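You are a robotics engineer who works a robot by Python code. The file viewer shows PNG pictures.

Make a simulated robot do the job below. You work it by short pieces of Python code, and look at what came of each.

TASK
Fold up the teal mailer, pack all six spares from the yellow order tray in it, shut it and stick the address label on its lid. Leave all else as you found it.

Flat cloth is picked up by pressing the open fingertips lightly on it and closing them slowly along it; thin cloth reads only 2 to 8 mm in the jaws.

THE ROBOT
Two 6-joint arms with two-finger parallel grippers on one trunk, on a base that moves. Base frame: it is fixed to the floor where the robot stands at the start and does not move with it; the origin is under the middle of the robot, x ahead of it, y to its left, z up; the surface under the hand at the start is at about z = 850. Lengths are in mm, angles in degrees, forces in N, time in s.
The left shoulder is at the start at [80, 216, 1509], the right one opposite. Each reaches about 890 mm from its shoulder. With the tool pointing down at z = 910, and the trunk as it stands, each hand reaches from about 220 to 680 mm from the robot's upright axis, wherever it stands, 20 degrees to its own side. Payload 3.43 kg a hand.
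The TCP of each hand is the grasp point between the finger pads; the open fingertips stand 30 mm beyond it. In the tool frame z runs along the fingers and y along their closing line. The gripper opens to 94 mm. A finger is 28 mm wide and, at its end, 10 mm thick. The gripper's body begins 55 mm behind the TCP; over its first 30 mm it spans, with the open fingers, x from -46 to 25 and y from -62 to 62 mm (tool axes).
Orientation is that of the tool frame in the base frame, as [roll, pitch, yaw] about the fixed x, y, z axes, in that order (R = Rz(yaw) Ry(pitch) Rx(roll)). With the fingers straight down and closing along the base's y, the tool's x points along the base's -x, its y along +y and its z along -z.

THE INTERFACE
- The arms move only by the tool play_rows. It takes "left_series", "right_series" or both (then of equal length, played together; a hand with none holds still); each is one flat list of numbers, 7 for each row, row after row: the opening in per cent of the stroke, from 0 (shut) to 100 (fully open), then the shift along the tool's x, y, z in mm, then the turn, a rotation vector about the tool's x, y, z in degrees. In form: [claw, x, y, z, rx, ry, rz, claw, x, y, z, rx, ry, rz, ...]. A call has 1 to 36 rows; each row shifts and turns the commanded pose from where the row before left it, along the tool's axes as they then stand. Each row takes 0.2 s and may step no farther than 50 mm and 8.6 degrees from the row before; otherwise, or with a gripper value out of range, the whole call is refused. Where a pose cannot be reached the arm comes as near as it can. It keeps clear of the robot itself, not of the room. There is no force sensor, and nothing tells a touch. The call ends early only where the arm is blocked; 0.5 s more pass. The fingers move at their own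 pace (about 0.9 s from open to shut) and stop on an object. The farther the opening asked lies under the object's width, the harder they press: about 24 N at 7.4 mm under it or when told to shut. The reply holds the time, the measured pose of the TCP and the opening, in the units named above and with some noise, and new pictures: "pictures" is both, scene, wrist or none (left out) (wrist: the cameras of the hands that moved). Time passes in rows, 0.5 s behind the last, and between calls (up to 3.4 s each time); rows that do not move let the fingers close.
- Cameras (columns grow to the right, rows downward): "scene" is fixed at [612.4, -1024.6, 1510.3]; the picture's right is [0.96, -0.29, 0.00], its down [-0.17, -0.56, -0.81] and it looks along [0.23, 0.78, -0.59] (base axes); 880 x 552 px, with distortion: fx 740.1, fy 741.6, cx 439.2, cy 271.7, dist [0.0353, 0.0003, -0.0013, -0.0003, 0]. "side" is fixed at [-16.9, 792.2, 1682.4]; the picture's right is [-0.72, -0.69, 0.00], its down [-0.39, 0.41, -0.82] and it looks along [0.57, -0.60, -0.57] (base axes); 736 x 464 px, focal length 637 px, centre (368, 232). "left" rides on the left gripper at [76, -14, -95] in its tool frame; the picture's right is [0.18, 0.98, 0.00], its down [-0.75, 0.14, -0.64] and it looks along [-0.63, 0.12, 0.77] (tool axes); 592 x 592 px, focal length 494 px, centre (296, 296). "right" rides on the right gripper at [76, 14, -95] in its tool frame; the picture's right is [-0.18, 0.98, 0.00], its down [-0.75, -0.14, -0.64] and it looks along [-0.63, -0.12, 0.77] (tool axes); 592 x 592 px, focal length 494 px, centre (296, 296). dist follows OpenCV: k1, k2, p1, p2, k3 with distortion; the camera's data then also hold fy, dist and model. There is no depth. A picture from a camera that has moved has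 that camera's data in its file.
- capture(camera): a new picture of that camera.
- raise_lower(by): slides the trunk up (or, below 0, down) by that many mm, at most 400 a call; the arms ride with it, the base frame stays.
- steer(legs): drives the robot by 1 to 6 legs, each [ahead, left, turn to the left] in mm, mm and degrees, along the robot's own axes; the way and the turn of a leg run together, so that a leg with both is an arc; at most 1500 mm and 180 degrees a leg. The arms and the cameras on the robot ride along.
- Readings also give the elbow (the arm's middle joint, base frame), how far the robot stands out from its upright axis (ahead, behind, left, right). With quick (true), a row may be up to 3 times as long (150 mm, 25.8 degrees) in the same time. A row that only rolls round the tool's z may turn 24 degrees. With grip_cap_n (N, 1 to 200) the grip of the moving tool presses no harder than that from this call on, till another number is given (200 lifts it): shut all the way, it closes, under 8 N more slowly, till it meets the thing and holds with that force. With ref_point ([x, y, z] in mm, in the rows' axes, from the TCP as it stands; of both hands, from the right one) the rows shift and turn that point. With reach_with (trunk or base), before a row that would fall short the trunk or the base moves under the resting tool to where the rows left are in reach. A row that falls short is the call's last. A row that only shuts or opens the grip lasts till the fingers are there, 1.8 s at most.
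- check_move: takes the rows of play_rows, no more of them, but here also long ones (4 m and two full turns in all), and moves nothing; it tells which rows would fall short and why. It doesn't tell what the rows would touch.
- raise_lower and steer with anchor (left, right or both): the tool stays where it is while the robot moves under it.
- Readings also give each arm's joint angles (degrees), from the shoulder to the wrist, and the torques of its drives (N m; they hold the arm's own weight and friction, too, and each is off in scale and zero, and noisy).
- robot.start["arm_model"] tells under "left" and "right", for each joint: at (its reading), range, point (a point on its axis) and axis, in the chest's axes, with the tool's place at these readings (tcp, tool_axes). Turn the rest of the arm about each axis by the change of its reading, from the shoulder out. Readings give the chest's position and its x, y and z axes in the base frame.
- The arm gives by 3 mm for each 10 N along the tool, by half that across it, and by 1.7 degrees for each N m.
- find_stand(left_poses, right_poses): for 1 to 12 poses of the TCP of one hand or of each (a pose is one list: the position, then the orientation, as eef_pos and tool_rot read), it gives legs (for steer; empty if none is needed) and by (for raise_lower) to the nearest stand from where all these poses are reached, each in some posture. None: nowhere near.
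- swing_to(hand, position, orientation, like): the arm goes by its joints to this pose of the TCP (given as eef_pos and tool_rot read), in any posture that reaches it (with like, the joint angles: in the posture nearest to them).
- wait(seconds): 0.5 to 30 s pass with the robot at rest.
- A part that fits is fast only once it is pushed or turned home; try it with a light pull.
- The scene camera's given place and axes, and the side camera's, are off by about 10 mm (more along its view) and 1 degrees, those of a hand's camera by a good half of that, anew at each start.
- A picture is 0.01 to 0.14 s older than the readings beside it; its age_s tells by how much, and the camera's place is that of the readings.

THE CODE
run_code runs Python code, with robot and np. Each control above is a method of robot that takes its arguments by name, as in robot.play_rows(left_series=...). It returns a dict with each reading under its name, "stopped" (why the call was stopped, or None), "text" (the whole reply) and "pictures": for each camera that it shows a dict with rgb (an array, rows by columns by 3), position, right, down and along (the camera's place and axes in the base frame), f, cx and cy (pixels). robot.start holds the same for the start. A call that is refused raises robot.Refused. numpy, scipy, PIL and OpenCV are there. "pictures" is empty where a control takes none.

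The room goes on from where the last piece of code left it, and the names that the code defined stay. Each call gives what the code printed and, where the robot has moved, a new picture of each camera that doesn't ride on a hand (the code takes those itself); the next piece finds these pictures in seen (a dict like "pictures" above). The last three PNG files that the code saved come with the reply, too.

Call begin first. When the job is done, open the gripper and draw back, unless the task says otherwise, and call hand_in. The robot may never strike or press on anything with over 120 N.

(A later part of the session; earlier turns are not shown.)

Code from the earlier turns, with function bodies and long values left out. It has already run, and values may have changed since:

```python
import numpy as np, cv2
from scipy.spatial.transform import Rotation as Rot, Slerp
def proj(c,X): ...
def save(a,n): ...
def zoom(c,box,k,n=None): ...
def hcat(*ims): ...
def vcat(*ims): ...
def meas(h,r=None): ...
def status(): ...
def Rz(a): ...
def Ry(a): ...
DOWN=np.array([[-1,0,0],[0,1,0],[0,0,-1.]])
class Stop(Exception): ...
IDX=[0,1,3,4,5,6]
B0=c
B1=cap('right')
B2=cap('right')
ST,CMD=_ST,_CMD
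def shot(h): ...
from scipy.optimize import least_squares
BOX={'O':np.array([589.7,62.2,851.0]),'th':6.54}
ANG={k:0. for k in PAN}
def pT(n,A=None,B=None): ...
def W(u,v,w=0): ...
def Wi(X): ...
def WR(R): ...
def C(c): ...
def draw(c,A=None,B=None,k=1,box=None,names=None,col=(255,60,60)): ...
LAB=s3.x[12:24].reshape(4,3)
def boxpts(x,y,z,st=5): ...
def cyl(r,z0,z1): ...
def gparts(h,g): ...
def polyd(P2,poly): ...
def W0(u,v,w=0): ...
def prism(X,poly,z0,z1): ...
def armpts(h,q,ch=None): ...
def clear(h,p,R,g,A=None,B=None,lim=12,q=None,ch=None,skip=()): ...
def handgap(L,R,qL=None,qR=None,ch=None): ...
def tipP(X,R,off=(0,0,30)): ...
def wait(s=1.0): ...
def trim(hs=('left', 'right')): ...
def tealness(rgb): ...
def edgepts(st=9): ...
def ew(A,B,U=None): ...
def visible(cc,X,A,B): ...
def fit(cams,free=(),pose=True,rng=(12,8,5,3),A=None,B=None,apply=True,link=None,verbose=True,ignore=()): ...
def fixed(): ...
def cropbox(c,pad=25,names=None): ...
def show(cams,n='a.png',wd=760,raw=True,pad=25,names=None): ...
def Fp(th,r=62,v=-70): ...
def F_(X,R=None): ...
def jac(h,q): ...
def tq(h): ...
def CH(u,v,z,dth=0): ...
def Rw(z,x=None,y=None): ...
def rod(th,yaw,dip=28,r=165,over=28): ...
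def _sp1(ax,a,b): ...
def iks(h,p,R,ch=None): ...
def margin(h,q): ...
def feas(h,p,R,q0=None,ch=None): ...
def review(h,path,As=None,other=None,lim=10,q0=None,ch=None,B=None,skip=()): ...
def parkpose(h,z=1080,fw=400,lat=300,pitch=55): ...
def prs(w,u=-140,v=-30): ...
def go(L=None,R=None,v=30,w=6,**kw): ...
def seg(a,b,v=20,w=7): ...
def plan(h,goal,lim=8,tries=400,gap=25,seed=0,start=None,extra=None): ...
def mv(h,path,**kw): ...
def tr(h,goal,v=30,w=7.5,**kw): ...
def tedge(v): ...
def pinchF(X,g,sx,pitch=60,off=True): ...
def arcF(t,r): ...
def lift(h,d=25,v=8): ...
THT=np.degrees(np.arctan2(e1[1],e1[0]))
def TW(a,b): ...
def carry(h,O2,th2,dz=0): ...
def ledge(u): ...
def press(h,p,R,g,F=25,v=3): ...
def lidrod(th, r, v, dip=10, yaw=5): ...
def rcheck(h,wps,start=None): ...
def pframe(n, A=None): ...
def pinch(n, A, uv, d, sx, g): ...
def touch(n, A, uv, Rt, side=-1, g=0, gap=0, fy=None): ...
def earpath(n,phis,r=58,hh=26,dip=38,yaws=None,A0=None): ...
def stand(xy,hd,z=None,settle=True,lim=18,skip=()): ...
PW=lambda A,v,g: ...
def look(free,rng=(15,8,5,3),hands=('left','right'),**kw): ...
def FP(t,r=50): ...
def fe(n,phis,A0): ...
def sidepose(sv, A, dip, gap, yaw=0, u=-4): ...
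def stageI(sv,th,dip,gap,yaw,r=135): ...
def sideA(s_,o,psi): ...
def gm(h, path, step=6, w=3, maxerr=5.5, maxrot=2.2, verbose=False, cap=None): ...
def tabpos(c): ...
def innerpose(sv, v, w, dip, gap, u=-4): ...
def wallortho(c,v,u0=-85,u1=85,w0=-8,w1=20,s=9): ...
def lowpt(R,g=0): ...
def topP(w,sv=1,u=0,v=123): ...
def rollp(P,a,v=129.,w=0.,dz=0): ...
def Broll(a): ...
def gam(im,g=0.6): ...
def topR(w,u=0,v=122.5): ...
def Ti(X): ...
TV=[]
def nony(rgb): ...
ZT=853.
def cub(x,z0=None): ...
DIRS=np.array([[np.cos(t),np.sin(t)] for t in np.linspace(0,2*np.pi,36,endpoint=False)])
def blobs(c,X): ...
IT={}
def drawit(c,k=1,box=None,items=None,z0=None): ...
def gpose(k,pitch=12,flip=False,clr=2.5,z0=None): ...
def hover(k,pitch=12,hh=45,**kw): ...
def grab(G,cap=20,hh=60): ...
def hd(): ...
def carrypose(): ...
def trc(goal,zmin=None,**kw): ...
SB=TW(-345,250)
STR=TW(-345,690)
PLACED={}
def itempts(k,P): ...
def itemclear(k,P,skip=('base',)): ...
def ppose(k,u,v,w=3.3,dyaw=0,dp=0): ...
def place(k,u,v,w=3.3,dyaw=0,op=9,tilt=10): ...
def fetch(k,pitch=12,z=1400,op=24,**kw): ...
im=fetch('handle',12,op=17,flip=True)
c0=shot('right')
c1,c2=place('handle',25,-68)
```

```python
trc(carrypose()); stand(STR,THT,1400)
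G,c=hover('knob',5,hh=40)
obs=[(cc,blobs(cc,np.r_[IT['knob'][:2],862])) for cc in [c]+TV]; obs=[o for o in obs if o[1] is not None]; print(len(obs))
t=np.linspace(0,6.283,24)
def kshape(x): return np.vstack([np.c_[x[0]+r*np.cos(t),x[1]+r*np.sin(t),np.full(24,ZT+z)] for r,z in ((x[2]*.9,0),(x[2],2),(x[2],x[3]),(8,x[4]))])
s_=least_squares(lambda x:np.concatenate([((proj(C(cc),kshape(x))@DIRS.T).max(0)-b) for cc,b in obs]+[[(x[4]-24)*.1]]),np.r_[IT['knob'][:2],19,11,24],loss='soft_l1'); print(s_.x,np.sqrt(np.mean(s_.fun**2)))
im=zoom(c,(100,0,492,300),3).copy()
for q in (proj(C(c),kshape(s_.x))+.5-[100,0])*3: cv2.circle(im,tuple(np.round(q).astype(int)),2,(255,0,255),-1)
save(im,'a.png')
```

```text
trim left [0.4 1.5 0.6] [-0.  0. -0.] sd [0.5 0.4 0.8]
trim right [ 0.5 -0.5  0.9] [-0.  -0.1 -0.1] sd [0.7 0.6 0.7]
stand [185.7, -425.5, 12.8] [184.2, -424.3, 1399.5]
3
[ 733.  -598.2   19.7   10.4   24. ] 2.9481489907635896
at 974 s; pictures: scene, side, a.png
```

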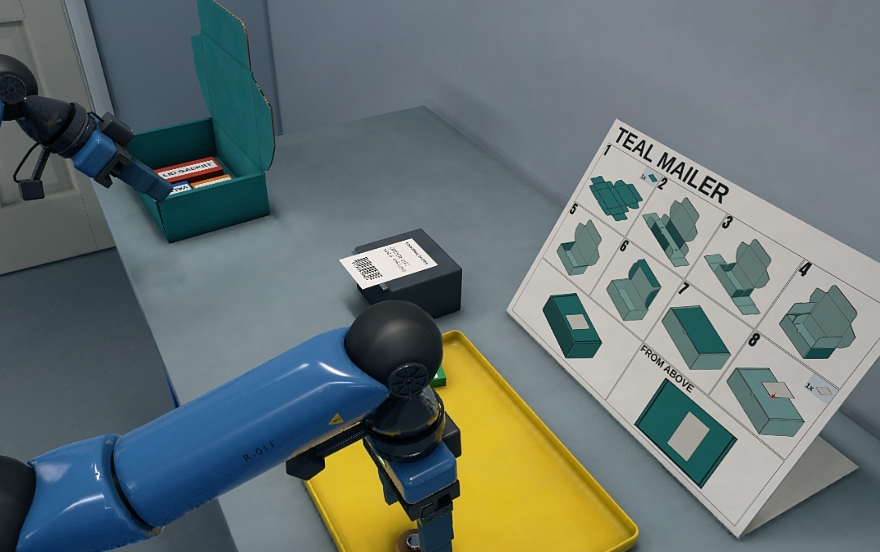

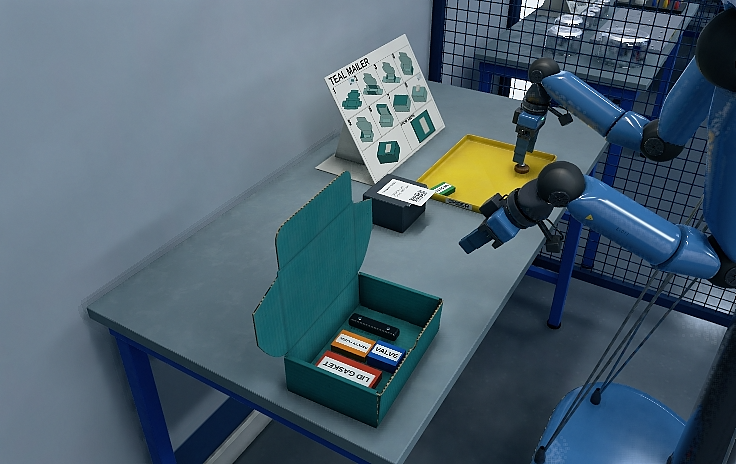

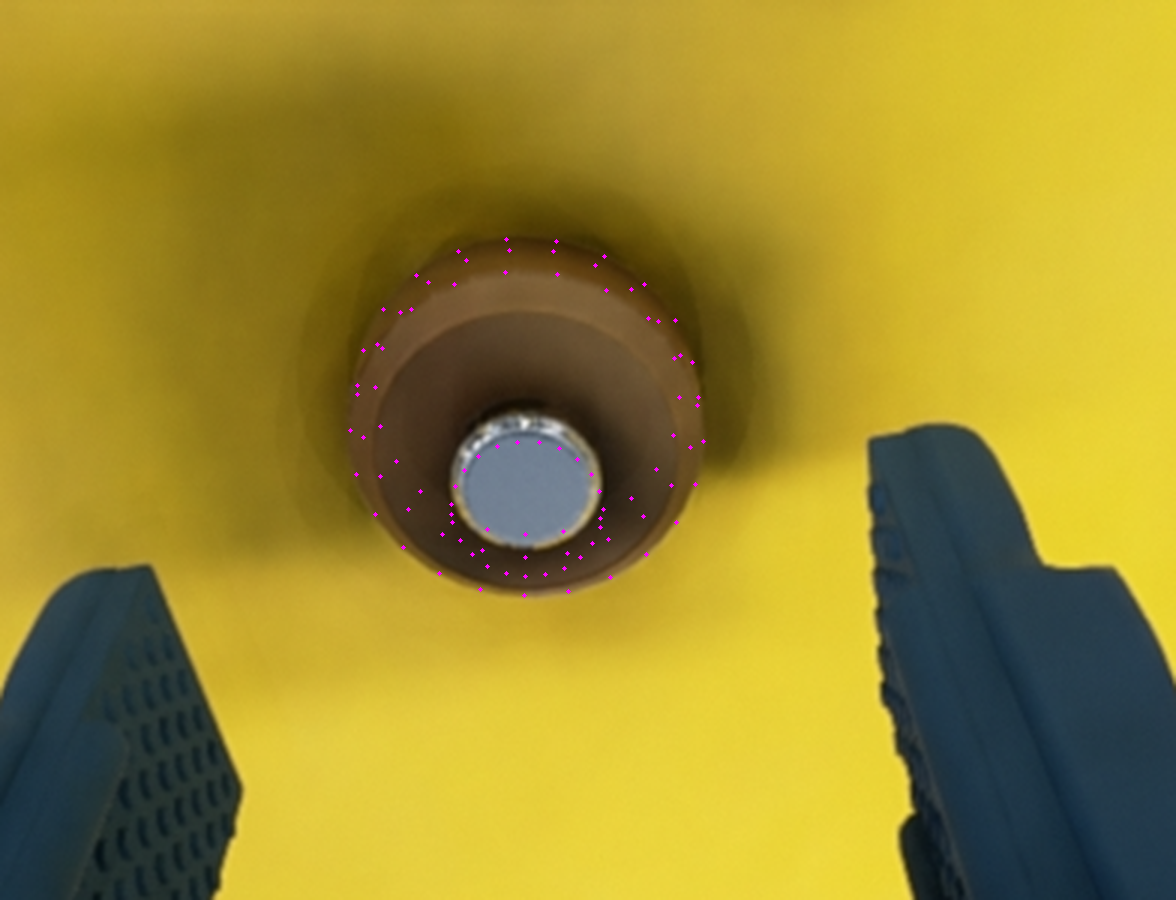

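```python
IT['knob']=np.array([733,-598.2,THT,39.4,39.4,13]); G=gpose('knob',5,clr=1.3)
go(R=[(G[0]+[0,0,40],G[1],G[2])]); grab(G); c0=shot('right')
trc(carrypose()); stand(SB,THT,1400); look(['F','B'],hands=(),rng=(4,3)); c0b=shot('right')
save(hcat(c0['rgb'][:440],c0b['rgb'][:440]),'a.png')
```

```text
width 38.5 38.5
trim left [ 0.1 -0.4 -0.3] [ 0.1 -0.1  0. ] sd [0.4 0.7 0.2]
trim right [-0.5 -1.9  0.1] [ 0.  -0.1 -0. ] sd [0.6 0.5 0.5]
stand [88.9, -1.2, 12.4] [89.8, -2.6, 1401.0]
fit O [553.  193.4] th 15.92 {'F': (85.1, 0.7), 'B': (88.4, 0.1)} n [456, 524] med 0.49
at 994 s; pictures: scene, side, a.png
```

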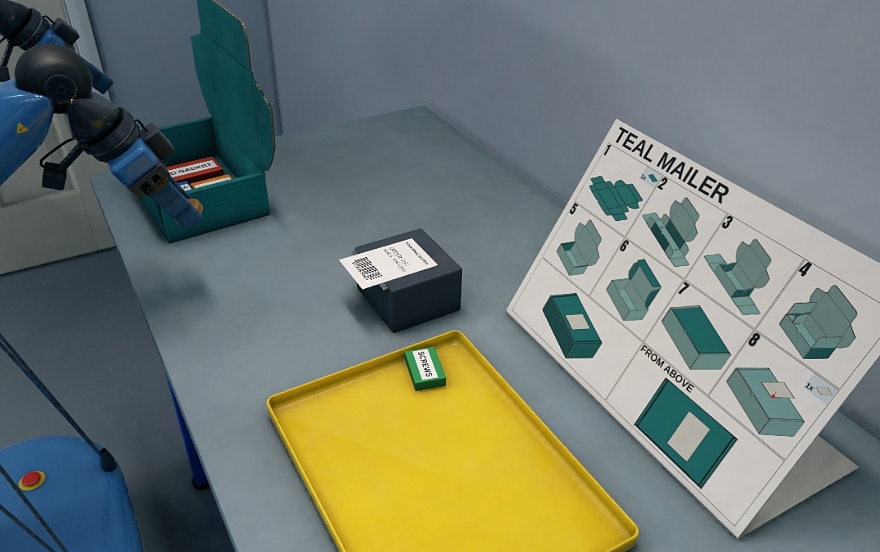

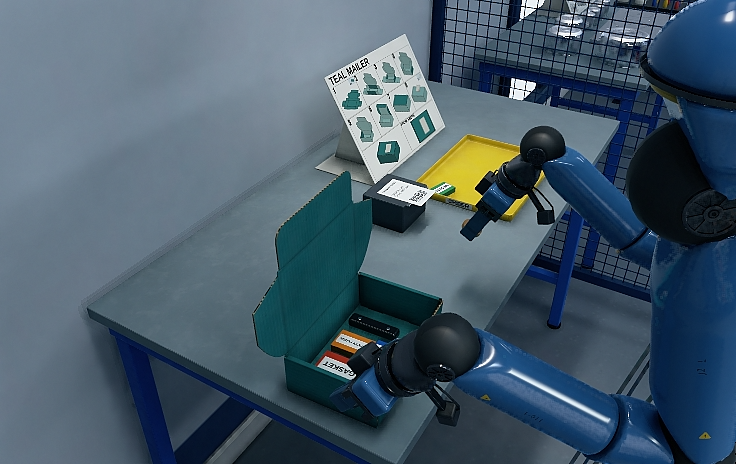

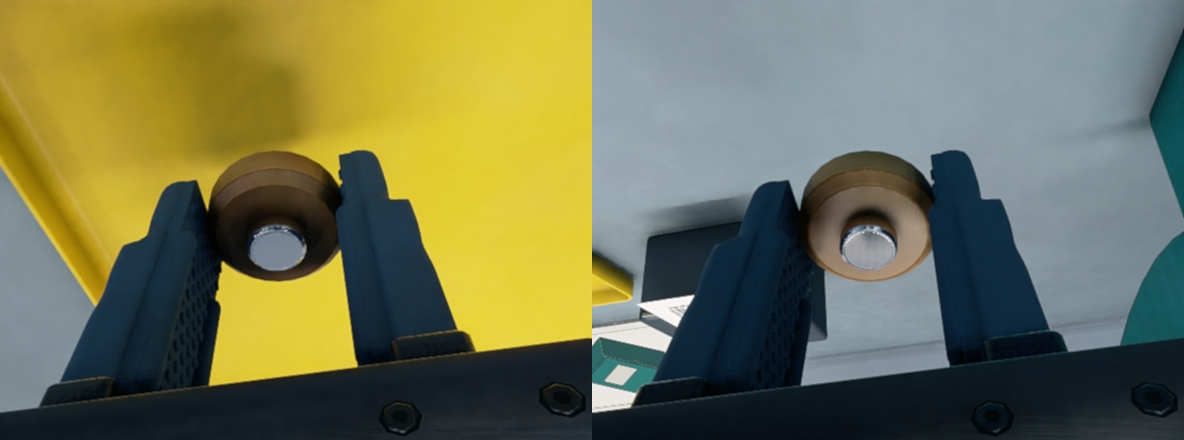

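```python
A=ppose('knob',-70,-68,115,0,22); tr('right',A,v=22,w=6,extra=lambda x:x[0][2]>965); go(R=[(None,None)])
c=shot('right'); PL=dict(PLACED); PL['knob']=np.r_[W(-48,-70)[:2],BOX['th'],IT['knob'][3:]]
sa,sb=fixed()
save(hcat(gam(drawit(c,1.6,(0,0,592,440),PL,853.3),.75),gam(drawit(sb,6,(310,290,440,400),PL,853.3),.75)),'a.png')
```

```text
at 997 s; pictures: scene, side, a.png
```

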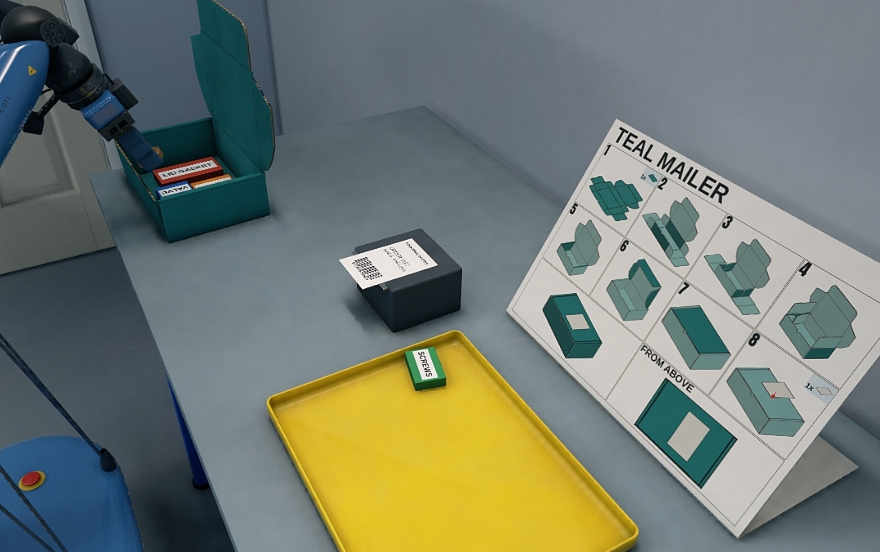

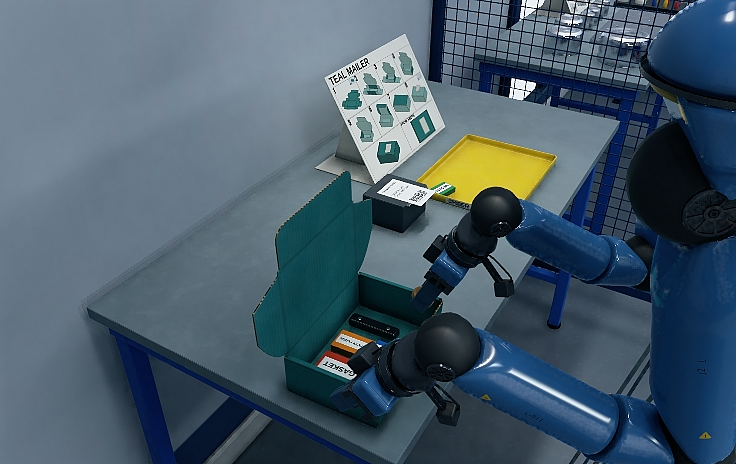

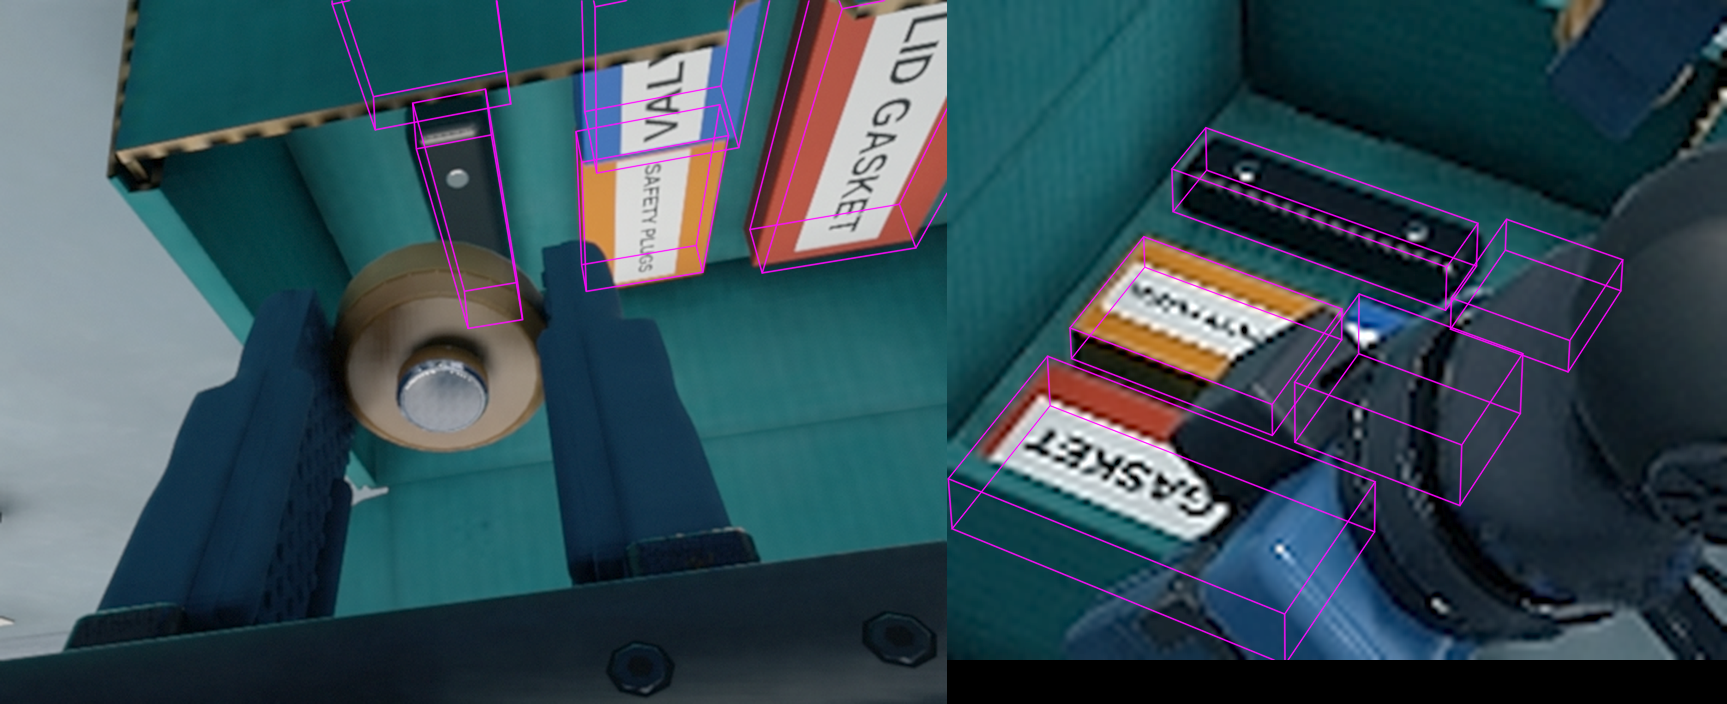

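```python
c1,c2=place('knob',-47.5,-70,tilt=12)
im=fetch('screws',10); c0=shot('right')
save(vcat(hcat(c1['rgb'][:440],drawit(c2,1,(0,0,592,440),PLACED,853.3)),hcat(im,c0['rgb'][:440])),'a.png')
```

```text
0 [-49.7 -69.6  42.1] e [ 0.1  0.4 -0.9] 0.2 w 38.5
1 [-50.4 -69.5  37.4] e [-0.6  0.5  1.1] 0.2 w 38.5
trim left [ 0.6 -0.1 -0.3] [-0. -0. -0.] sd [0.7 0.7 0.6]
trim right [ 0.6  0.4 -0.6] [0.1 0.  0. ] sd [0.2 0.8 0.9]
stand [188.9, -438.0, 12.9] [190.1, -432.0, 1399.7]
width 38.9 38.9
trim left [-1.   0.9  1.5] [-0. -0.  0.] sd [0.4 0.5 0.6]
trim right [-1.5  1.1 -1.2] [ 0. -0.  0.] sd [0.9 0.3 0.5]
stand [92.4, 7.1, 12.7] [91.0, 4.9, 1399.8]
fit O [552.7 193.7] th 15.88 {'F': (85.1, 0.6), 'B': (88.4, 0.1)} n [451, 513] med 0.47
at 1039 s; pictures: scene, side, a.png
```

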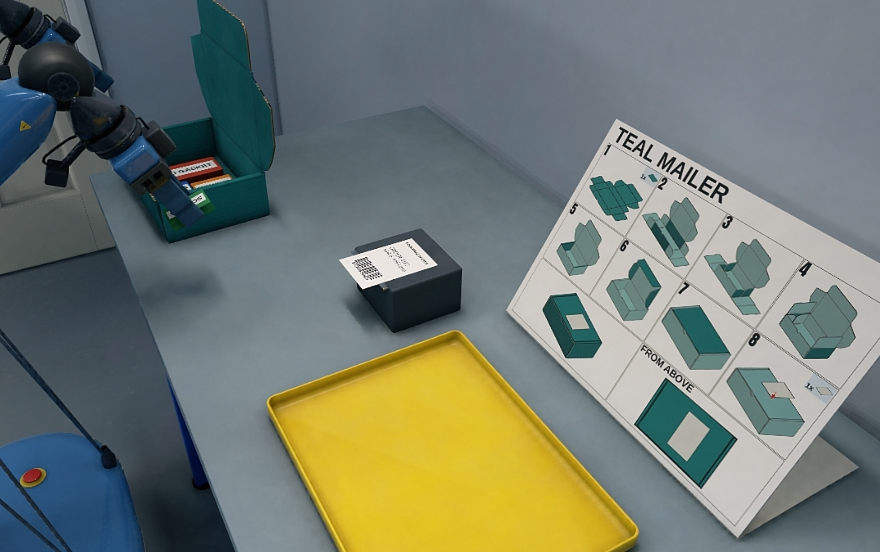

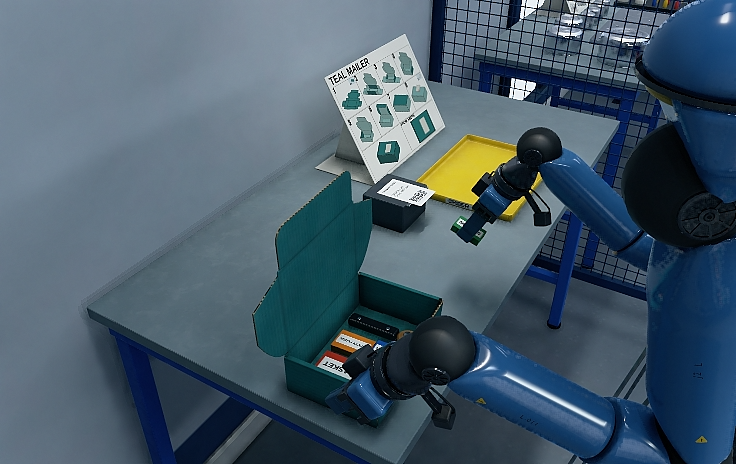

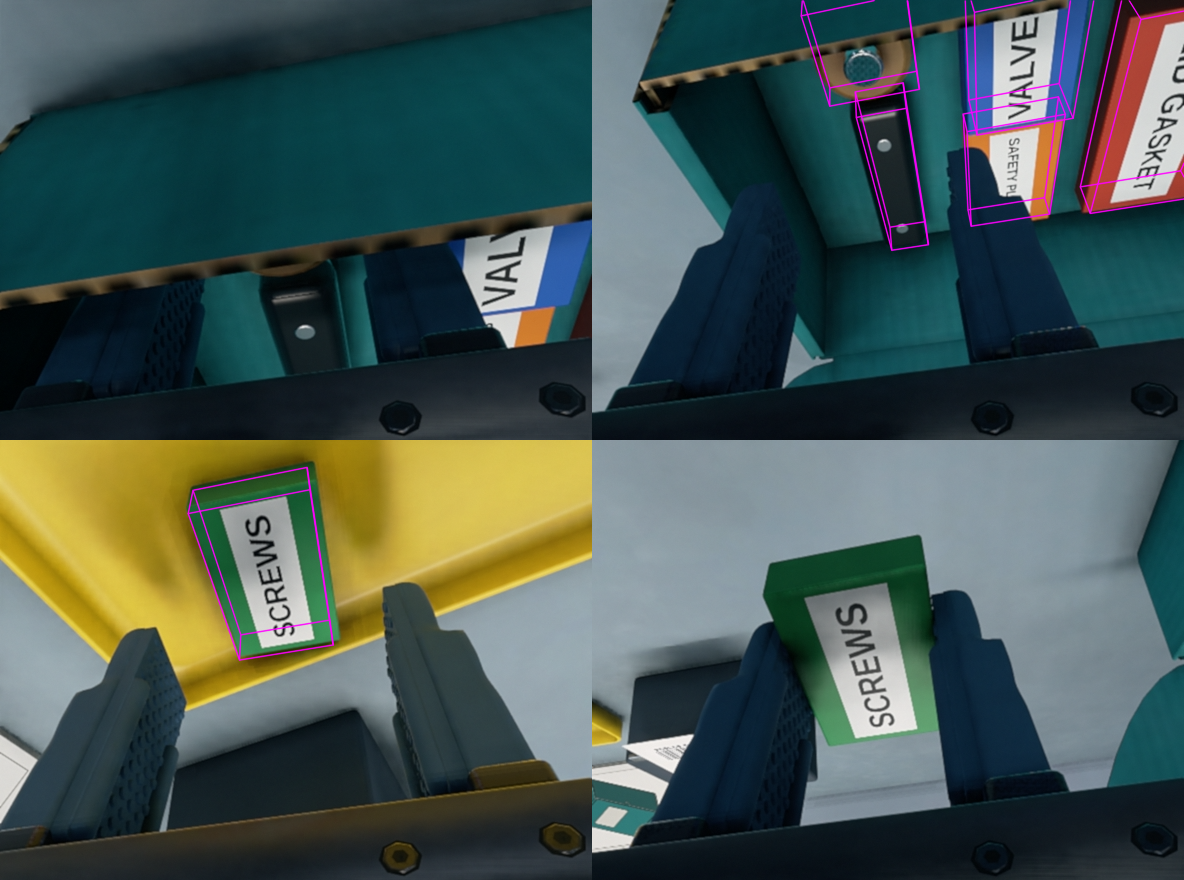

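```python
c1,c2=place('screws',31,-8,w=17.5)
tr('right',(W(-60,-20,190),WR(Ry(-22)@DOWN),100)) if feas('right',W(-60,-20,190),WR(Ry(-22)@DOWN))[0] else tr('right',(W(-60,-20,160),WR(Ry(-25)@DOWN),100))
c3=shot('right')
save(hcat(c1['rgb'][:440],c2['rgb'][:440],c3['rgb'][:440]),'a.png')
```

```text
0 [25.8 -8.2 61.4] e [-0.5 -0.2  2.1] 0.4 w 38.9
1 [26.1 -8.9 54.3] e [-0.2 -0.9  1.7] 0.4 w 38.9
at 1052 s; pictures: scene, side, a.png
```

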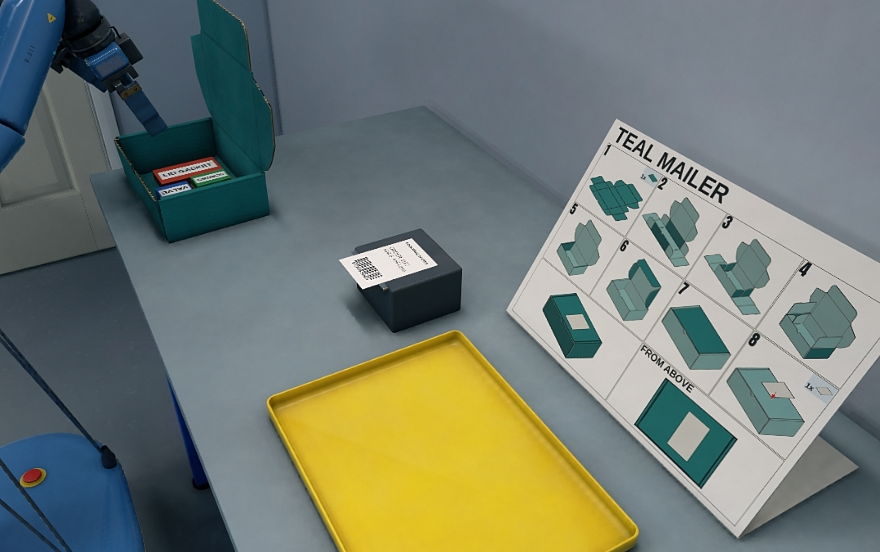

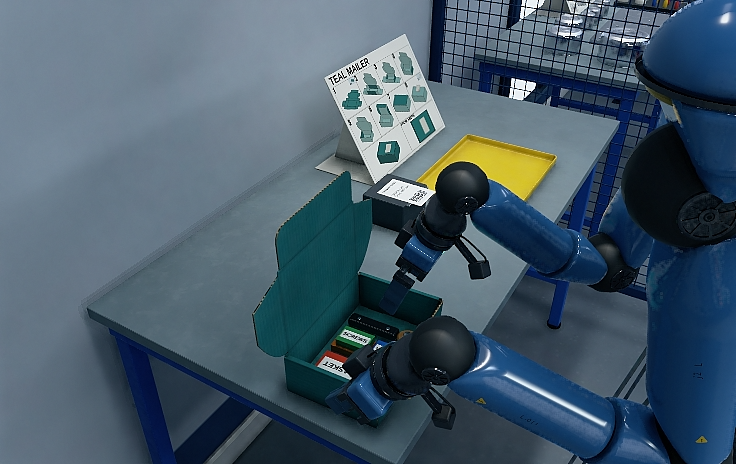

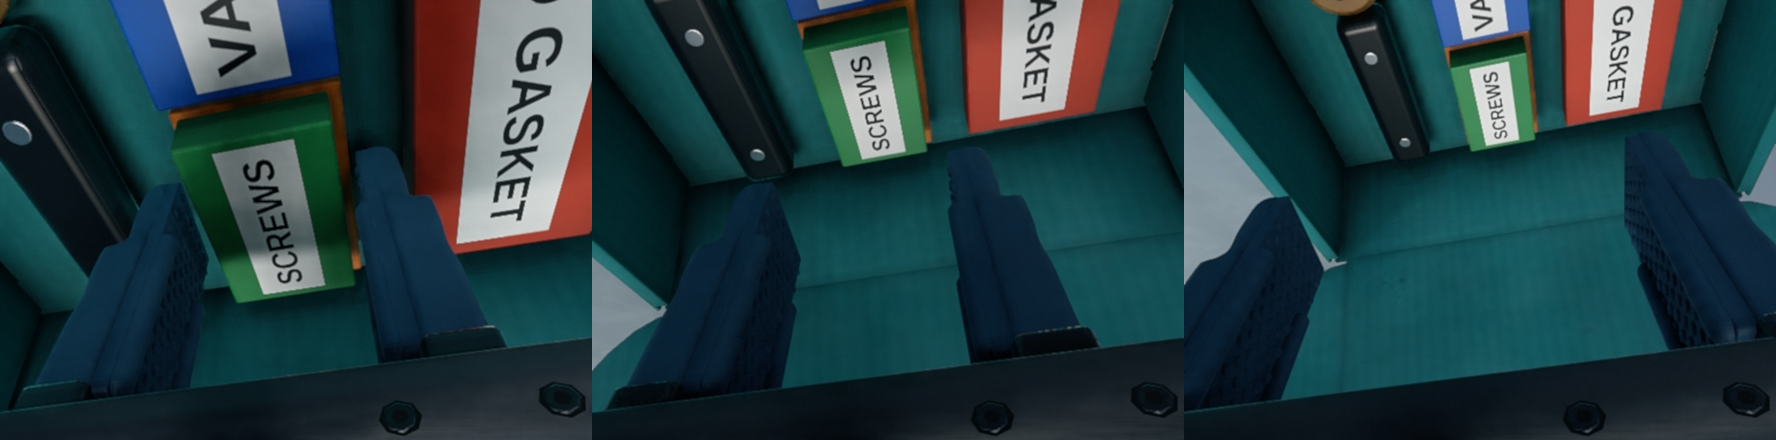

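```python
for n in ('B0','B1','B2'):
    b=globals()[n]; print(n,type(b), b['rgb'].shape if isinstance(b,dict) else getattr(b,'shape',None))
ims=[(b['rgb'] if isinstance(b,dict) else b) for b in (B0,B1,B2)]
save(hcat(*[i[::-1,::-1] for i in ims]),'a.png')
sa=shot('scene'); save(hcat(zoom(sa,(620,250,880,500),3.5),zoom(sa,(320,210,480,340),5)),'b.png'); print(LAB)
```

```text
B0 <class 'dict'> (592, 592, 3)
B1 <class 'dict'> (592, 592, 3)
B2 <class 'dict'> (592, 592, 3)
[[ 740.6 -178.4  925.7]
 [ 755.5 -253.5  925.5]
 [ 867.8 -229.1  927.3]
 [ 851.6 -154.   926.8]]
at 1052 s; pictures: a.png, b.png
```

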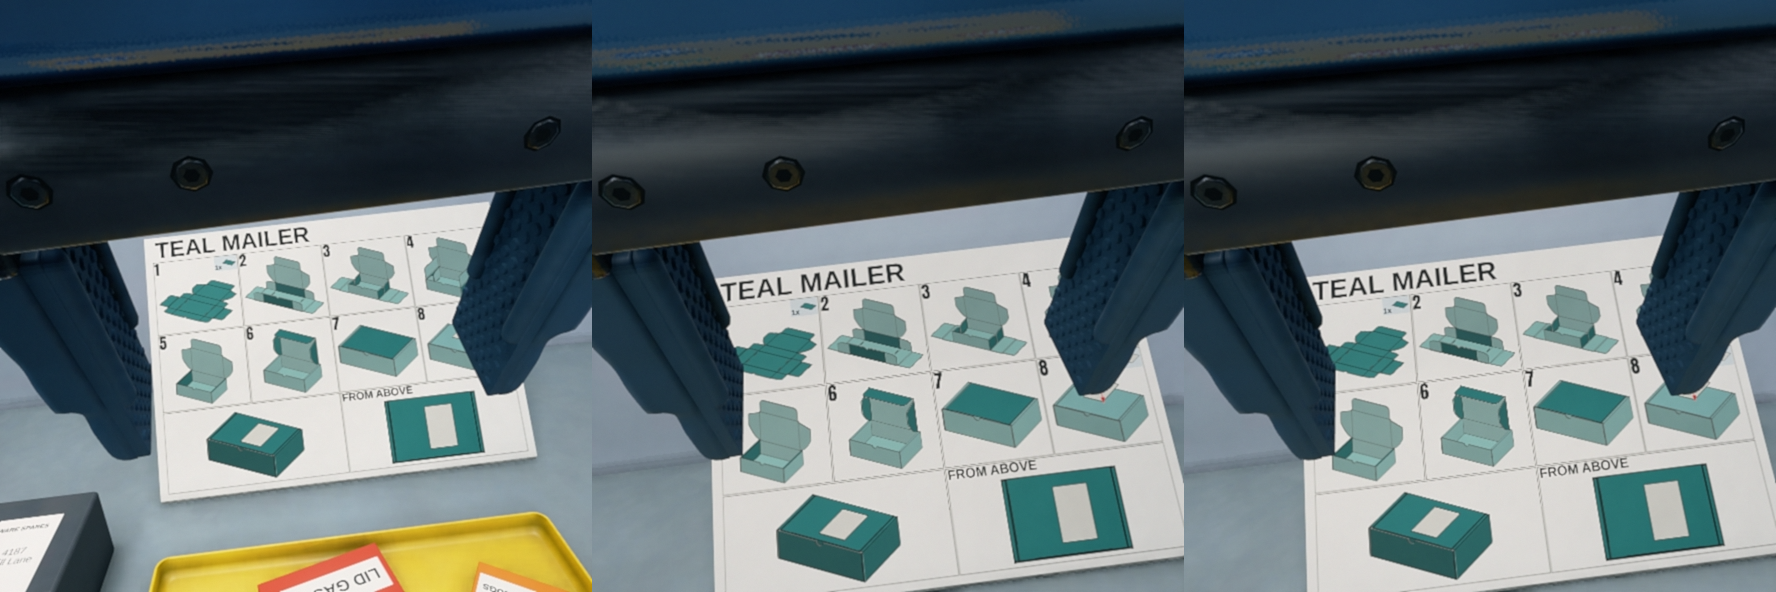

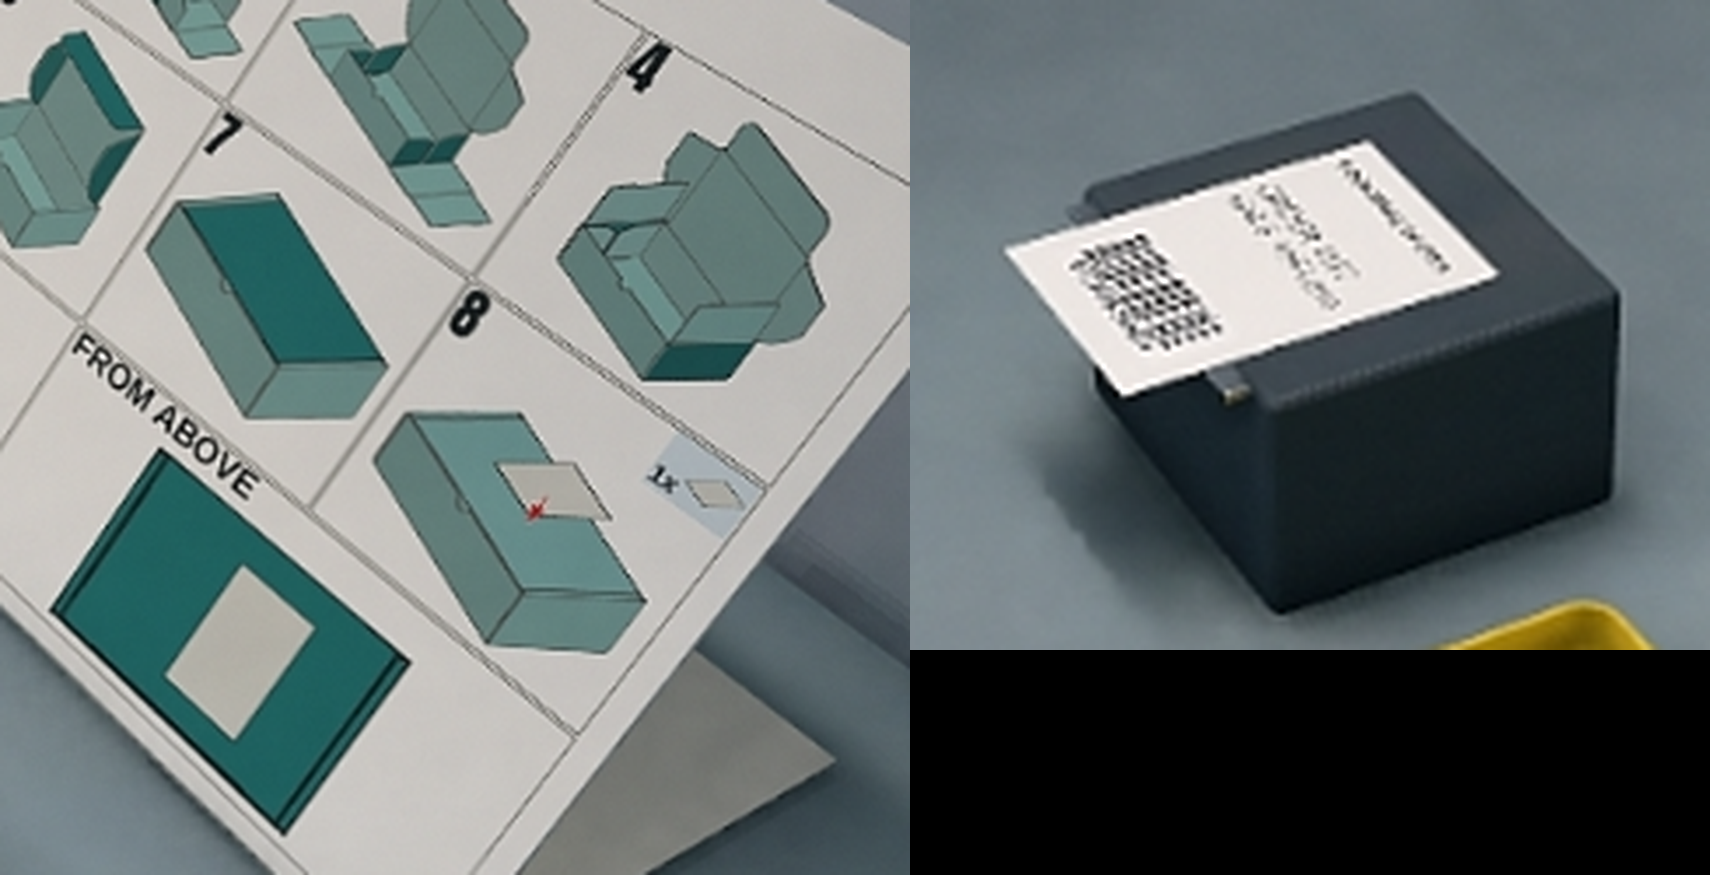

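```python
print(ST['r']['trunk travel left (down, up)'],ST['r']['chest position'])
def wingp(sv,th,al,psi=40,r=117,d=45,g=0,back=0,B=None):
    n='wL' if sv>0 else 'wR'; A={n:th,'lid':al}
    if B is not None: A['B']=B
    dv=np.array([-np.cos(np.radians(psi)),-sv*np.sin(np.radians(psi))])
    for sx in (1,-1):
        p,R,_=pinch(n,A,(161+r,sv*(118+d)),dv,sx,g)
        if R[:,0]@pT(n,dict(ANG,**A))[0][:,0]>0: return (p-R[:,2]*back,R,g)
WP=[(0,0,50),(0,0,0),(25,0,0),(50,0,0),(75,0,0),(99,0,0),(99,15,0),(99,30,0),(99,50,0),(92,50,45)]
res=[]
for psi in (35,40,50):
  for u0 in (-500,-530,-560,-590):
    for z in (1400,1450,1500,1550):
        ch=CH(u0,0,z); q=np.array([20,0,0,100,-60,-90,0.]); m=99; wr=999
        for th,al,bk in WP:
            P=wingp(1,th,al,psi,back=bk); qs,short=iks('left',P[0],P[1],ch); q=min([x for x in qs],key=lambda x:np.abs((x-q+180)%360-180).sum())
            m=min(m,margin('left',q)-short*10); wr=min(wr,Wi(P[0]-P[1][:,2]*205)[0]-u0)
        res.append((round(m,1),psi,u0,z,round(wr)))
print(sorted(res)[::-1][:20])
```

```text
[-732.0, 108.0] [91.2, 5.0, 1399.7]
[(np.float64(2.1), 50, -530, 1550, 221), (np.float64(1.3), 50, -560, 1500, 251), (np.float64(1.2), 50, -500, 1550, 191), (np.float64(0.6), 50, -530, 1500, 221), (np.float64(0.6), 50, -590, 1450, 281), (np.float64(0.5), 40, -560, 1550, 248), (np.float64(0.2), 40, -590, 1500, 278), (np.float64(0.0), 50, -560, 1450, 251), (np.float64(-0.1), 50, -500, 1500, 191), (np.float64(-0.2), 40, -530, 1550, 218), (np.float64(-0.3), 35, -560, 1550, 250), (np.float64(-0.4), 40, -560, 1500, 248), (np.float64(-0.4), 35, -590, 1500, 280), (np.float64(-0.5), 50, -590, 1400, 281), (np.float64(-0.6), 50, -530, 1450, 221), (np.float64(-0.7), 40, -590, 1450, 278), (np.float64(-1.0), 40, -500, 1550, 188), (np.float64(-1.0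), 35, -530, 1550, 220), (np.float64(-1.0), 35, -560, 1500, 250), (np.float64(-1.1), 50, -560, 1400, 251)]
at 1052 s; pictures: none, as the robot has not moved
```

```python
def scan(WP,psi,u0,z,pr=False,**kw):
    ch=CH(u0,0,z); q=np.array([20,0,0,100,-60,-90,0.]); m=99; wr=999
    for th,al,bk in WP:
        P=wingp(1,th,al,psi,back=bk,**kw); qs,short=iks('left',P[0],P[1],ch); q=min([x for x in qs],key=lambda x:np.abs((x-q+180)%360-180).sum())
        m=min(m,margin('left',q)-short*10); wr=min(wr,Wi(P[0]-P[1][:,2]*205)[0]-u0)
        if pr: print((th,al,bk),np.round(q[IDX]),round(short))
    return round(float(m),1),round(wr)
scan(WP,45,-550,1500,True)
for t0 in (0,8,15):
    WP2=[(t0,0,42),(t0,0,0)]+WP[2:]
    print(t0,[(psi,u0,scan(WP2,psi,u0,1500)) for psi in (40,48) for u0 in (-530,-550,-570)])
```

```text
(0, 0, 50) [  15.   41.   56.   45. -106.   85.] 0
(0, 0, 0) [  11.   39.   53.   44. -100.   84.] 0
(25, 0, 0) [ 11.  21.  82.  43. -91. 110.] 0
(50, 0, 0) [  5.   9. 101.  31. -78. 137.] 0
(75, 0, 0) [ -7.   2. 108.   6. -68. 172.] 0
(99, 0, 0) [ -20.    5.  106.  -21.  -72. -151.] 0
(99, 15, 0) [ -24.   -6.  107.  -35.  -52. -136.] 0
(99, 30, 0) [ -29.  -13.   99.  -67.  -37. -102.] 0
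(99, 50, 0) [ -32.  -10.   73. -122.  -48.  -42.] 0
(92, 50, 45) [ -34.  -17.   78. -128.  -47.  -42.] 0
0 [(40, -530, (-1.1, 218)), (40, -550, (-0.7, 238)), (40, -570, (-0.2, 258)), (48, -530, (0.2, 220)), (48, -550, (0.7, 240)), (48, -570, (1.1, 260))]
8 [(40, -530, (-1.1, 218)), (40, -550, (-0.7, 238)), (40, -570, (-0.2, 258)), (48, -530, (0.2, 220)), (48, -550, (0.7, 240)), (48, -570, (1.1, 260))]
15 [(40, -530, (-1.1, 218)), (40, -550, (-0.7, 238)), (40, -570, (-0.2, 258)), (48, -530, (0.2, 220)), (48, -550, (0.7, 240)), (48, -570, (1.1, 260))]
at 1052 s; pictures: none, as the robot has not moved
```

```python
def wingp(sv,th,al,psi=40,r=117,d=45,g=0,back=0,B=None):
    n='wL' if sv>0 else 'wR'; A={n:th,'lid':al}
    if B is not None: A['B']=B
    dv=np.array([-np.cos(np.radians(psi)),-sv*np.sin(np.radians(psi))])
    for sx in (1,-1):
        p,R,_=pinch(n,A,(161+r,sv*(118+d)),dv,sx,g)
        if R[:,0]@pT(n,dict(ANG,**A))[0][:,0]<0: return (p-R[:,2]*back,R,g)
WP=[(0,0,42),(0,0,0),(25,0,0),(50,0,0),(75,0,0),(99,0,0),(99,15,0),(99,30,0),(99,48,0),(92,48,42)]
for z in (1440,1470,1500):
    print(z,[(psi,u0,scan(WP,psi,u0,z)) for psi in (35,42) for u0 in (-530,-550,-570)])
ch=CH(-555,0,1490)
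for i,(th,al,bk) in enumerate(WP):
    Lp=wingp(1,th,al,40,back=bk,g=10); Rp=wingp(-1,th,al,40,back=bk,g=10)
    q=review('left',[Lp],[{'wL':th,'wR':th,'lid':al}],other=Rp,ch=ch,lim=22,q0=np.array([11,39,0,53,44,-100,-96.]) if i==0 else q)
```

```text
1440 [(35, -530, (-2.3, 226)), (35, -550, (0.2, 246)), (35, -570, (3.0, 266)), (42, -530, (-0.3, 223)), (42, -550, (2.0, 243)), (42, -570, (4.8, 263))]
1470 [(35, -530, (1.2, 226)), (35, -550, (3.7, 246)), (35, -570, (6.6, 266)), (42, -530, (2.9, 223)), (42, -550, (5.4, 243)), (42, -570, (8.3, 263))]
1500 [(35, -530, (5.0, 226)), (35, -550, (7.6, 246)), (35, -570, (10.6, 266)), (42, -530, (6.5, 223)), (42, -550, (9.1, 243)), (42, -570, (12.3, 263))]
0 ok [  12   41   59   41 -107  -92] gap 358.5 {'f+/wL': 14.8, 'f-/wL': 14.8}
0 ok [  10   39   56   40 -102  -93] gap 304.6 {'f+/wL': 4.7, 'f-/wL': 4.7}
0 ok [  9  23  83  38 -94 -66] gap 285.7 {'f+/wL': 4.7, 'f-/wL': 4.7}
0 ok [  4  12 100  27 -84 -40] gap 257.5 {'f+/wL': 4.7, 'f-/wL': 4.7}
0 ok [ -7   6 108   5 -76  -7] gap 184.9 {'f+/wL': 4.7, 'f-/wL': 4.7}
0 ok [-19   9 105 -17 -79  26] gap 84.8 {'f+/wL': 4.7, 'f-/wL': 4.7}
0 ok [-23  -4 109 -28 -59  37] gap 84.8 {'f+/wL': 4.7, 'f-/wL': 4.7}
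0 ok [-27 -12 103 -53 -40  64] gap 84.8 {'f+/wL': 4.7, 'f-/wL': 4.7}
0 ok [ -31  -13   84 -107  -39  121] gap 84.8 {'f+/wL': 4.7, 'f-/wL': 4.7}
0 ok [ -32  -20   90 -112  -36  120] gap 127.8 {'f+/wL': 14.8, 'f-/wL': 14.8}
at 1052 s; pictures: none, as the robot has not moved
```

```python
trc(carrypose())
stand(W(-555,0),BOX['th'],1495)
cs=look(['F','B','lid','wL','wR','T'],hands=(),rng=(5,4,3))
tr('left',wingp(1,ANG['wL'],ANG['lid'],back=45,g=36),lim=15); tr('right',wingp(-1,ANG['wR'],ANG['lid'],back=45,g=36),lim=15)
trim()
cs=look(['F','B','lid','wL','wR','T'],hands=('left','right'),rng=(5,4,3))
show(cs,wd=420); status()
```

```text
trim left [-0.1  0.2 -1.1] [ 0. -0.  0.] sd [0.4 0.6 0.2]
trim right [ 0.7 -0.  -0.4] [0. 0. 0.] sd [0.8 0.6 0.4]
stand [14.6, 38.4, 16.0] [16.9, 38.8, 1492.4]
fit O [552.5 193.2] th 15.81 {'F': (85.7, 0.4), 'B': (88.8, 0.4), 'lid': (-0.3, 0.6), 'wL': (-0.2, 0.7), 'wR': (-0.6, 0.7), 'T': (-1.6, 0.7)} n [537, 536] med 0.49
trim left [0.6 0.4 1.4] [ 0.1 -0.1 -0. ] sd [0.4 0.4 0.6]
trim right [-0.1  0.6 -0.1] [-0.  -0.   0.1] sd [0.5 0.6 0.7]
fit O [552.4 192.9] th 15.76 {'F': (87.4, 0.2), 'B': (90.3, 0.2), 'lid': (-2.7, 0.2), 'wL': (-1.3, 0.2), 'wR': (-1.6, 0.2), 'T': (-1.3, 0.5)} n [518, 417, 308, 325] med 0.54
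left p [ 581.8  421.6 1104.6] rpy [-178.1   39.9  106.8] w 33.9 err [-0.   0.3 -0.7] [-0.  0. -0.] q [  13.   42.    0.   58.   40. -107.  -93.]
right p [ 696.4   15.7 1103. ] rpy [177.9  40.  -74.9] w 33.9 err [-0.4  0.5 -0.7] [0.  0.1 0. ] q [  12.   41.    0.   58.   40. -107.  -93.]
t 1075.0 chest [17.7, 38.7, 1493.2] base [15.0, 43.3, 16.0]
at 1075 s; pictures: scene, side, a.png
```

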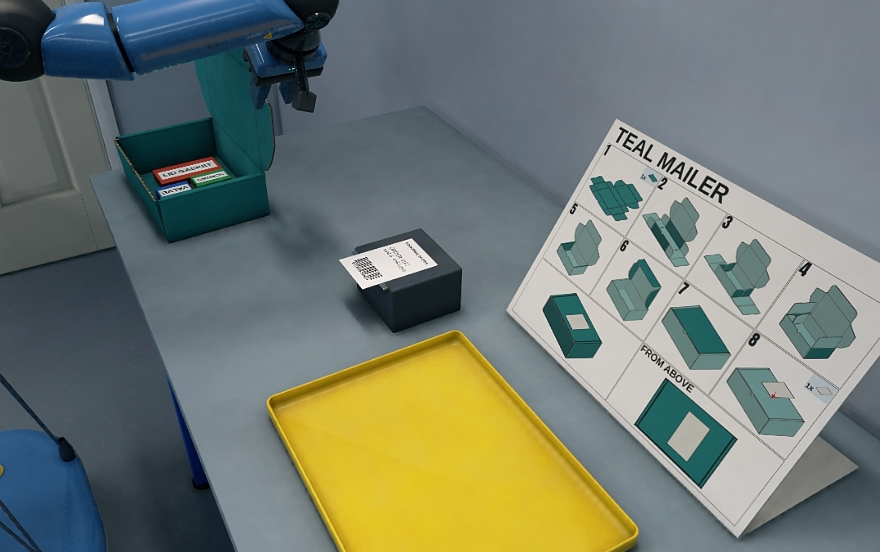

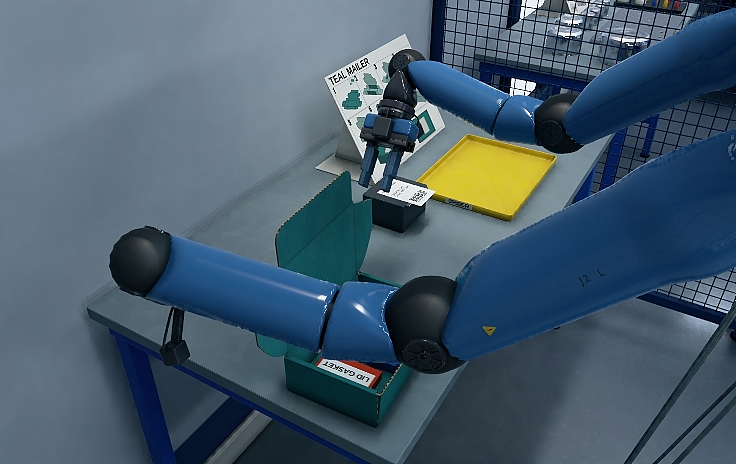

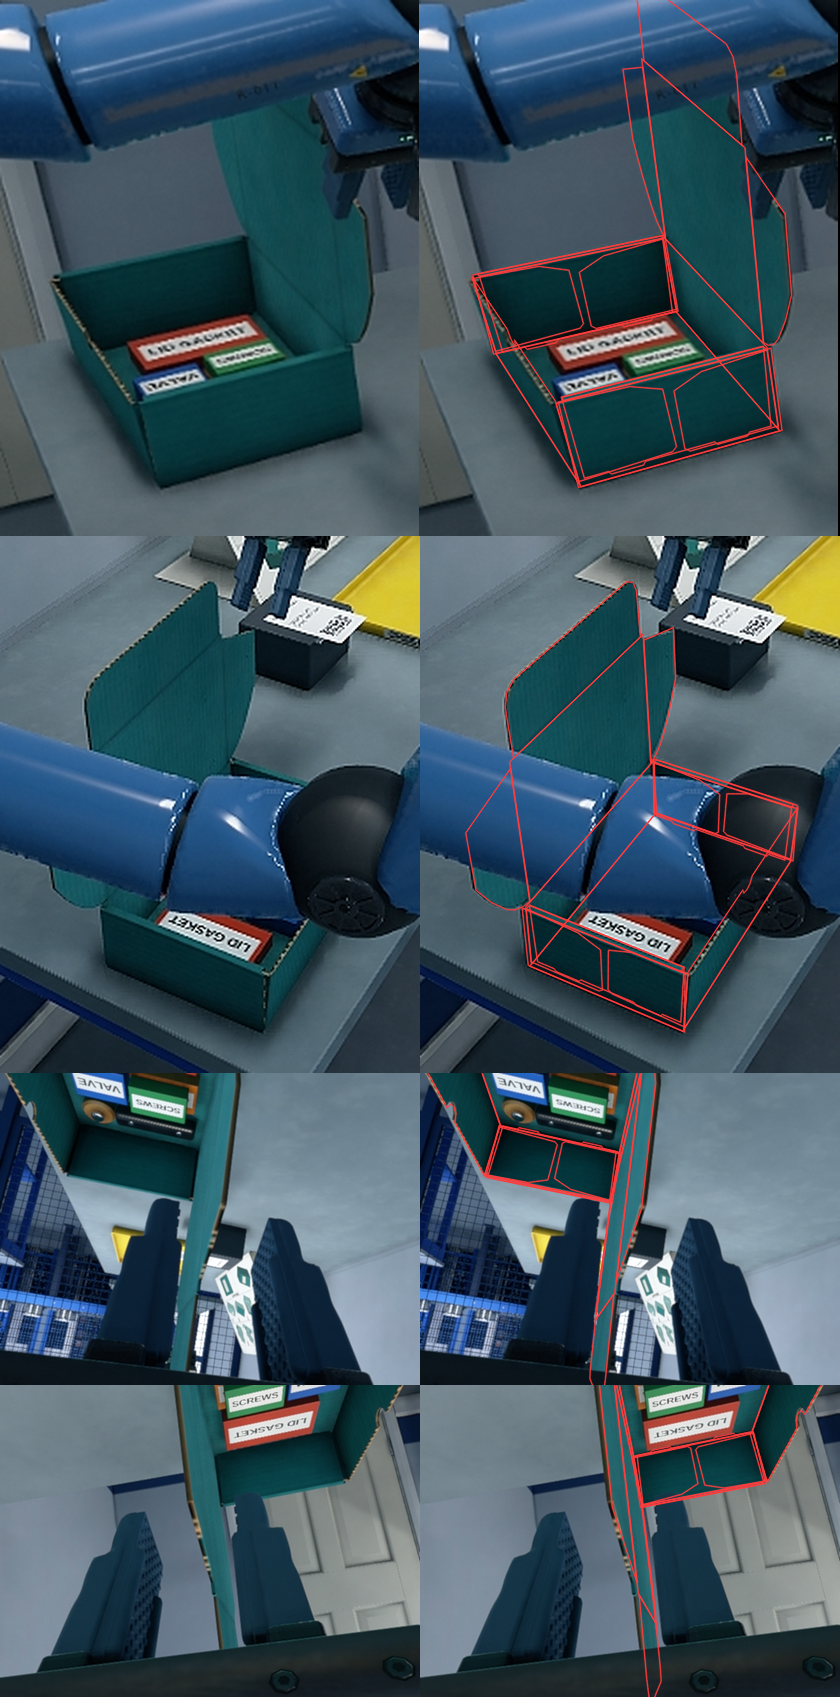

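```python
ANG.update(F=85.6,B=88.5,lid=-0.3,wL=-0.3,wR=-0.3,T=-1.3)
def both(th,al,g=0,back=0,B=None): return dict(L=[wingp(1,th,al,g=g,back=back,B=B)],R=[wingp(-1,th,al,g=g,back=back,B=B)])
def bothp(seq,**kw): return dict(L=[wingp(1,*s_,**kw) for s_ in seq],R=[wingp(-1,*s_,**kw) for s_ in seq])
def errs():
    for h in ('left','right'):
        p,R=meas(h); print(h,'err',Rz(BOX['th']).T@(p-CMD[h][0]),'rot',np.degrees(Rz(BOX['th']).T@Rot.from_matrix(R@CMD[h][1].T).as_rotvec()),'w',ST['r'][h+'_grip_width'])
go(**both(0,-0.3,36),v=8); errs()
go(L=[(None,None,0)]*6,R=[(None,None,0)]*6,cap=200); errs()
c1=shot('left'); c2=shot('right')
go(**bothp([(t,-0.3) for t in (5,10,15,20,25,30)]),v=6,w=3); errs()
ANG.update(wL=27,wR=27)
cs=look(['wL','wR','lid'],hands=('left','right'),rng=(6,4,3))
save(vcat(hcat(c1['rgb'][:440],c2['rgb'][:440]),hcat(draw(cs[2],box=(0,0,592,440)),draw(cs[3],box=(0,0,592,440)))),'a.png')
```

```text
left err [ 0.6  0.5 -2.4] rot [-0.   0.4 -0.2] w 33.9
right err [ 1.   1.  -0.5] rot [ 0.  -0.3  0. ] w 33.9
left err [ 1.4  0.7 -0.3] rot [-0.2  0.  -0.1] w 2.4
right err [ 0.8  0.8 -0.5] rot [-0.1 -0.3  0. ] w 2.1
left err [ 0.  -0.2 -0.4] rot [-0.1  0.1  0. ] w 2.4
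right err [ 0.9  0.4 -1.5] rot [-0.1  0.3  0.2] w 2.1
fit O [551.7 191.1] th 16.10 {'wL': (29.9, 0.2), 'wR': (30.8, 0.2), 'lid': (-0.4, 0.1)} n [484, 506, 228, 254] med 0.57
at 1081 s; pictures: scene, side, a.png
```

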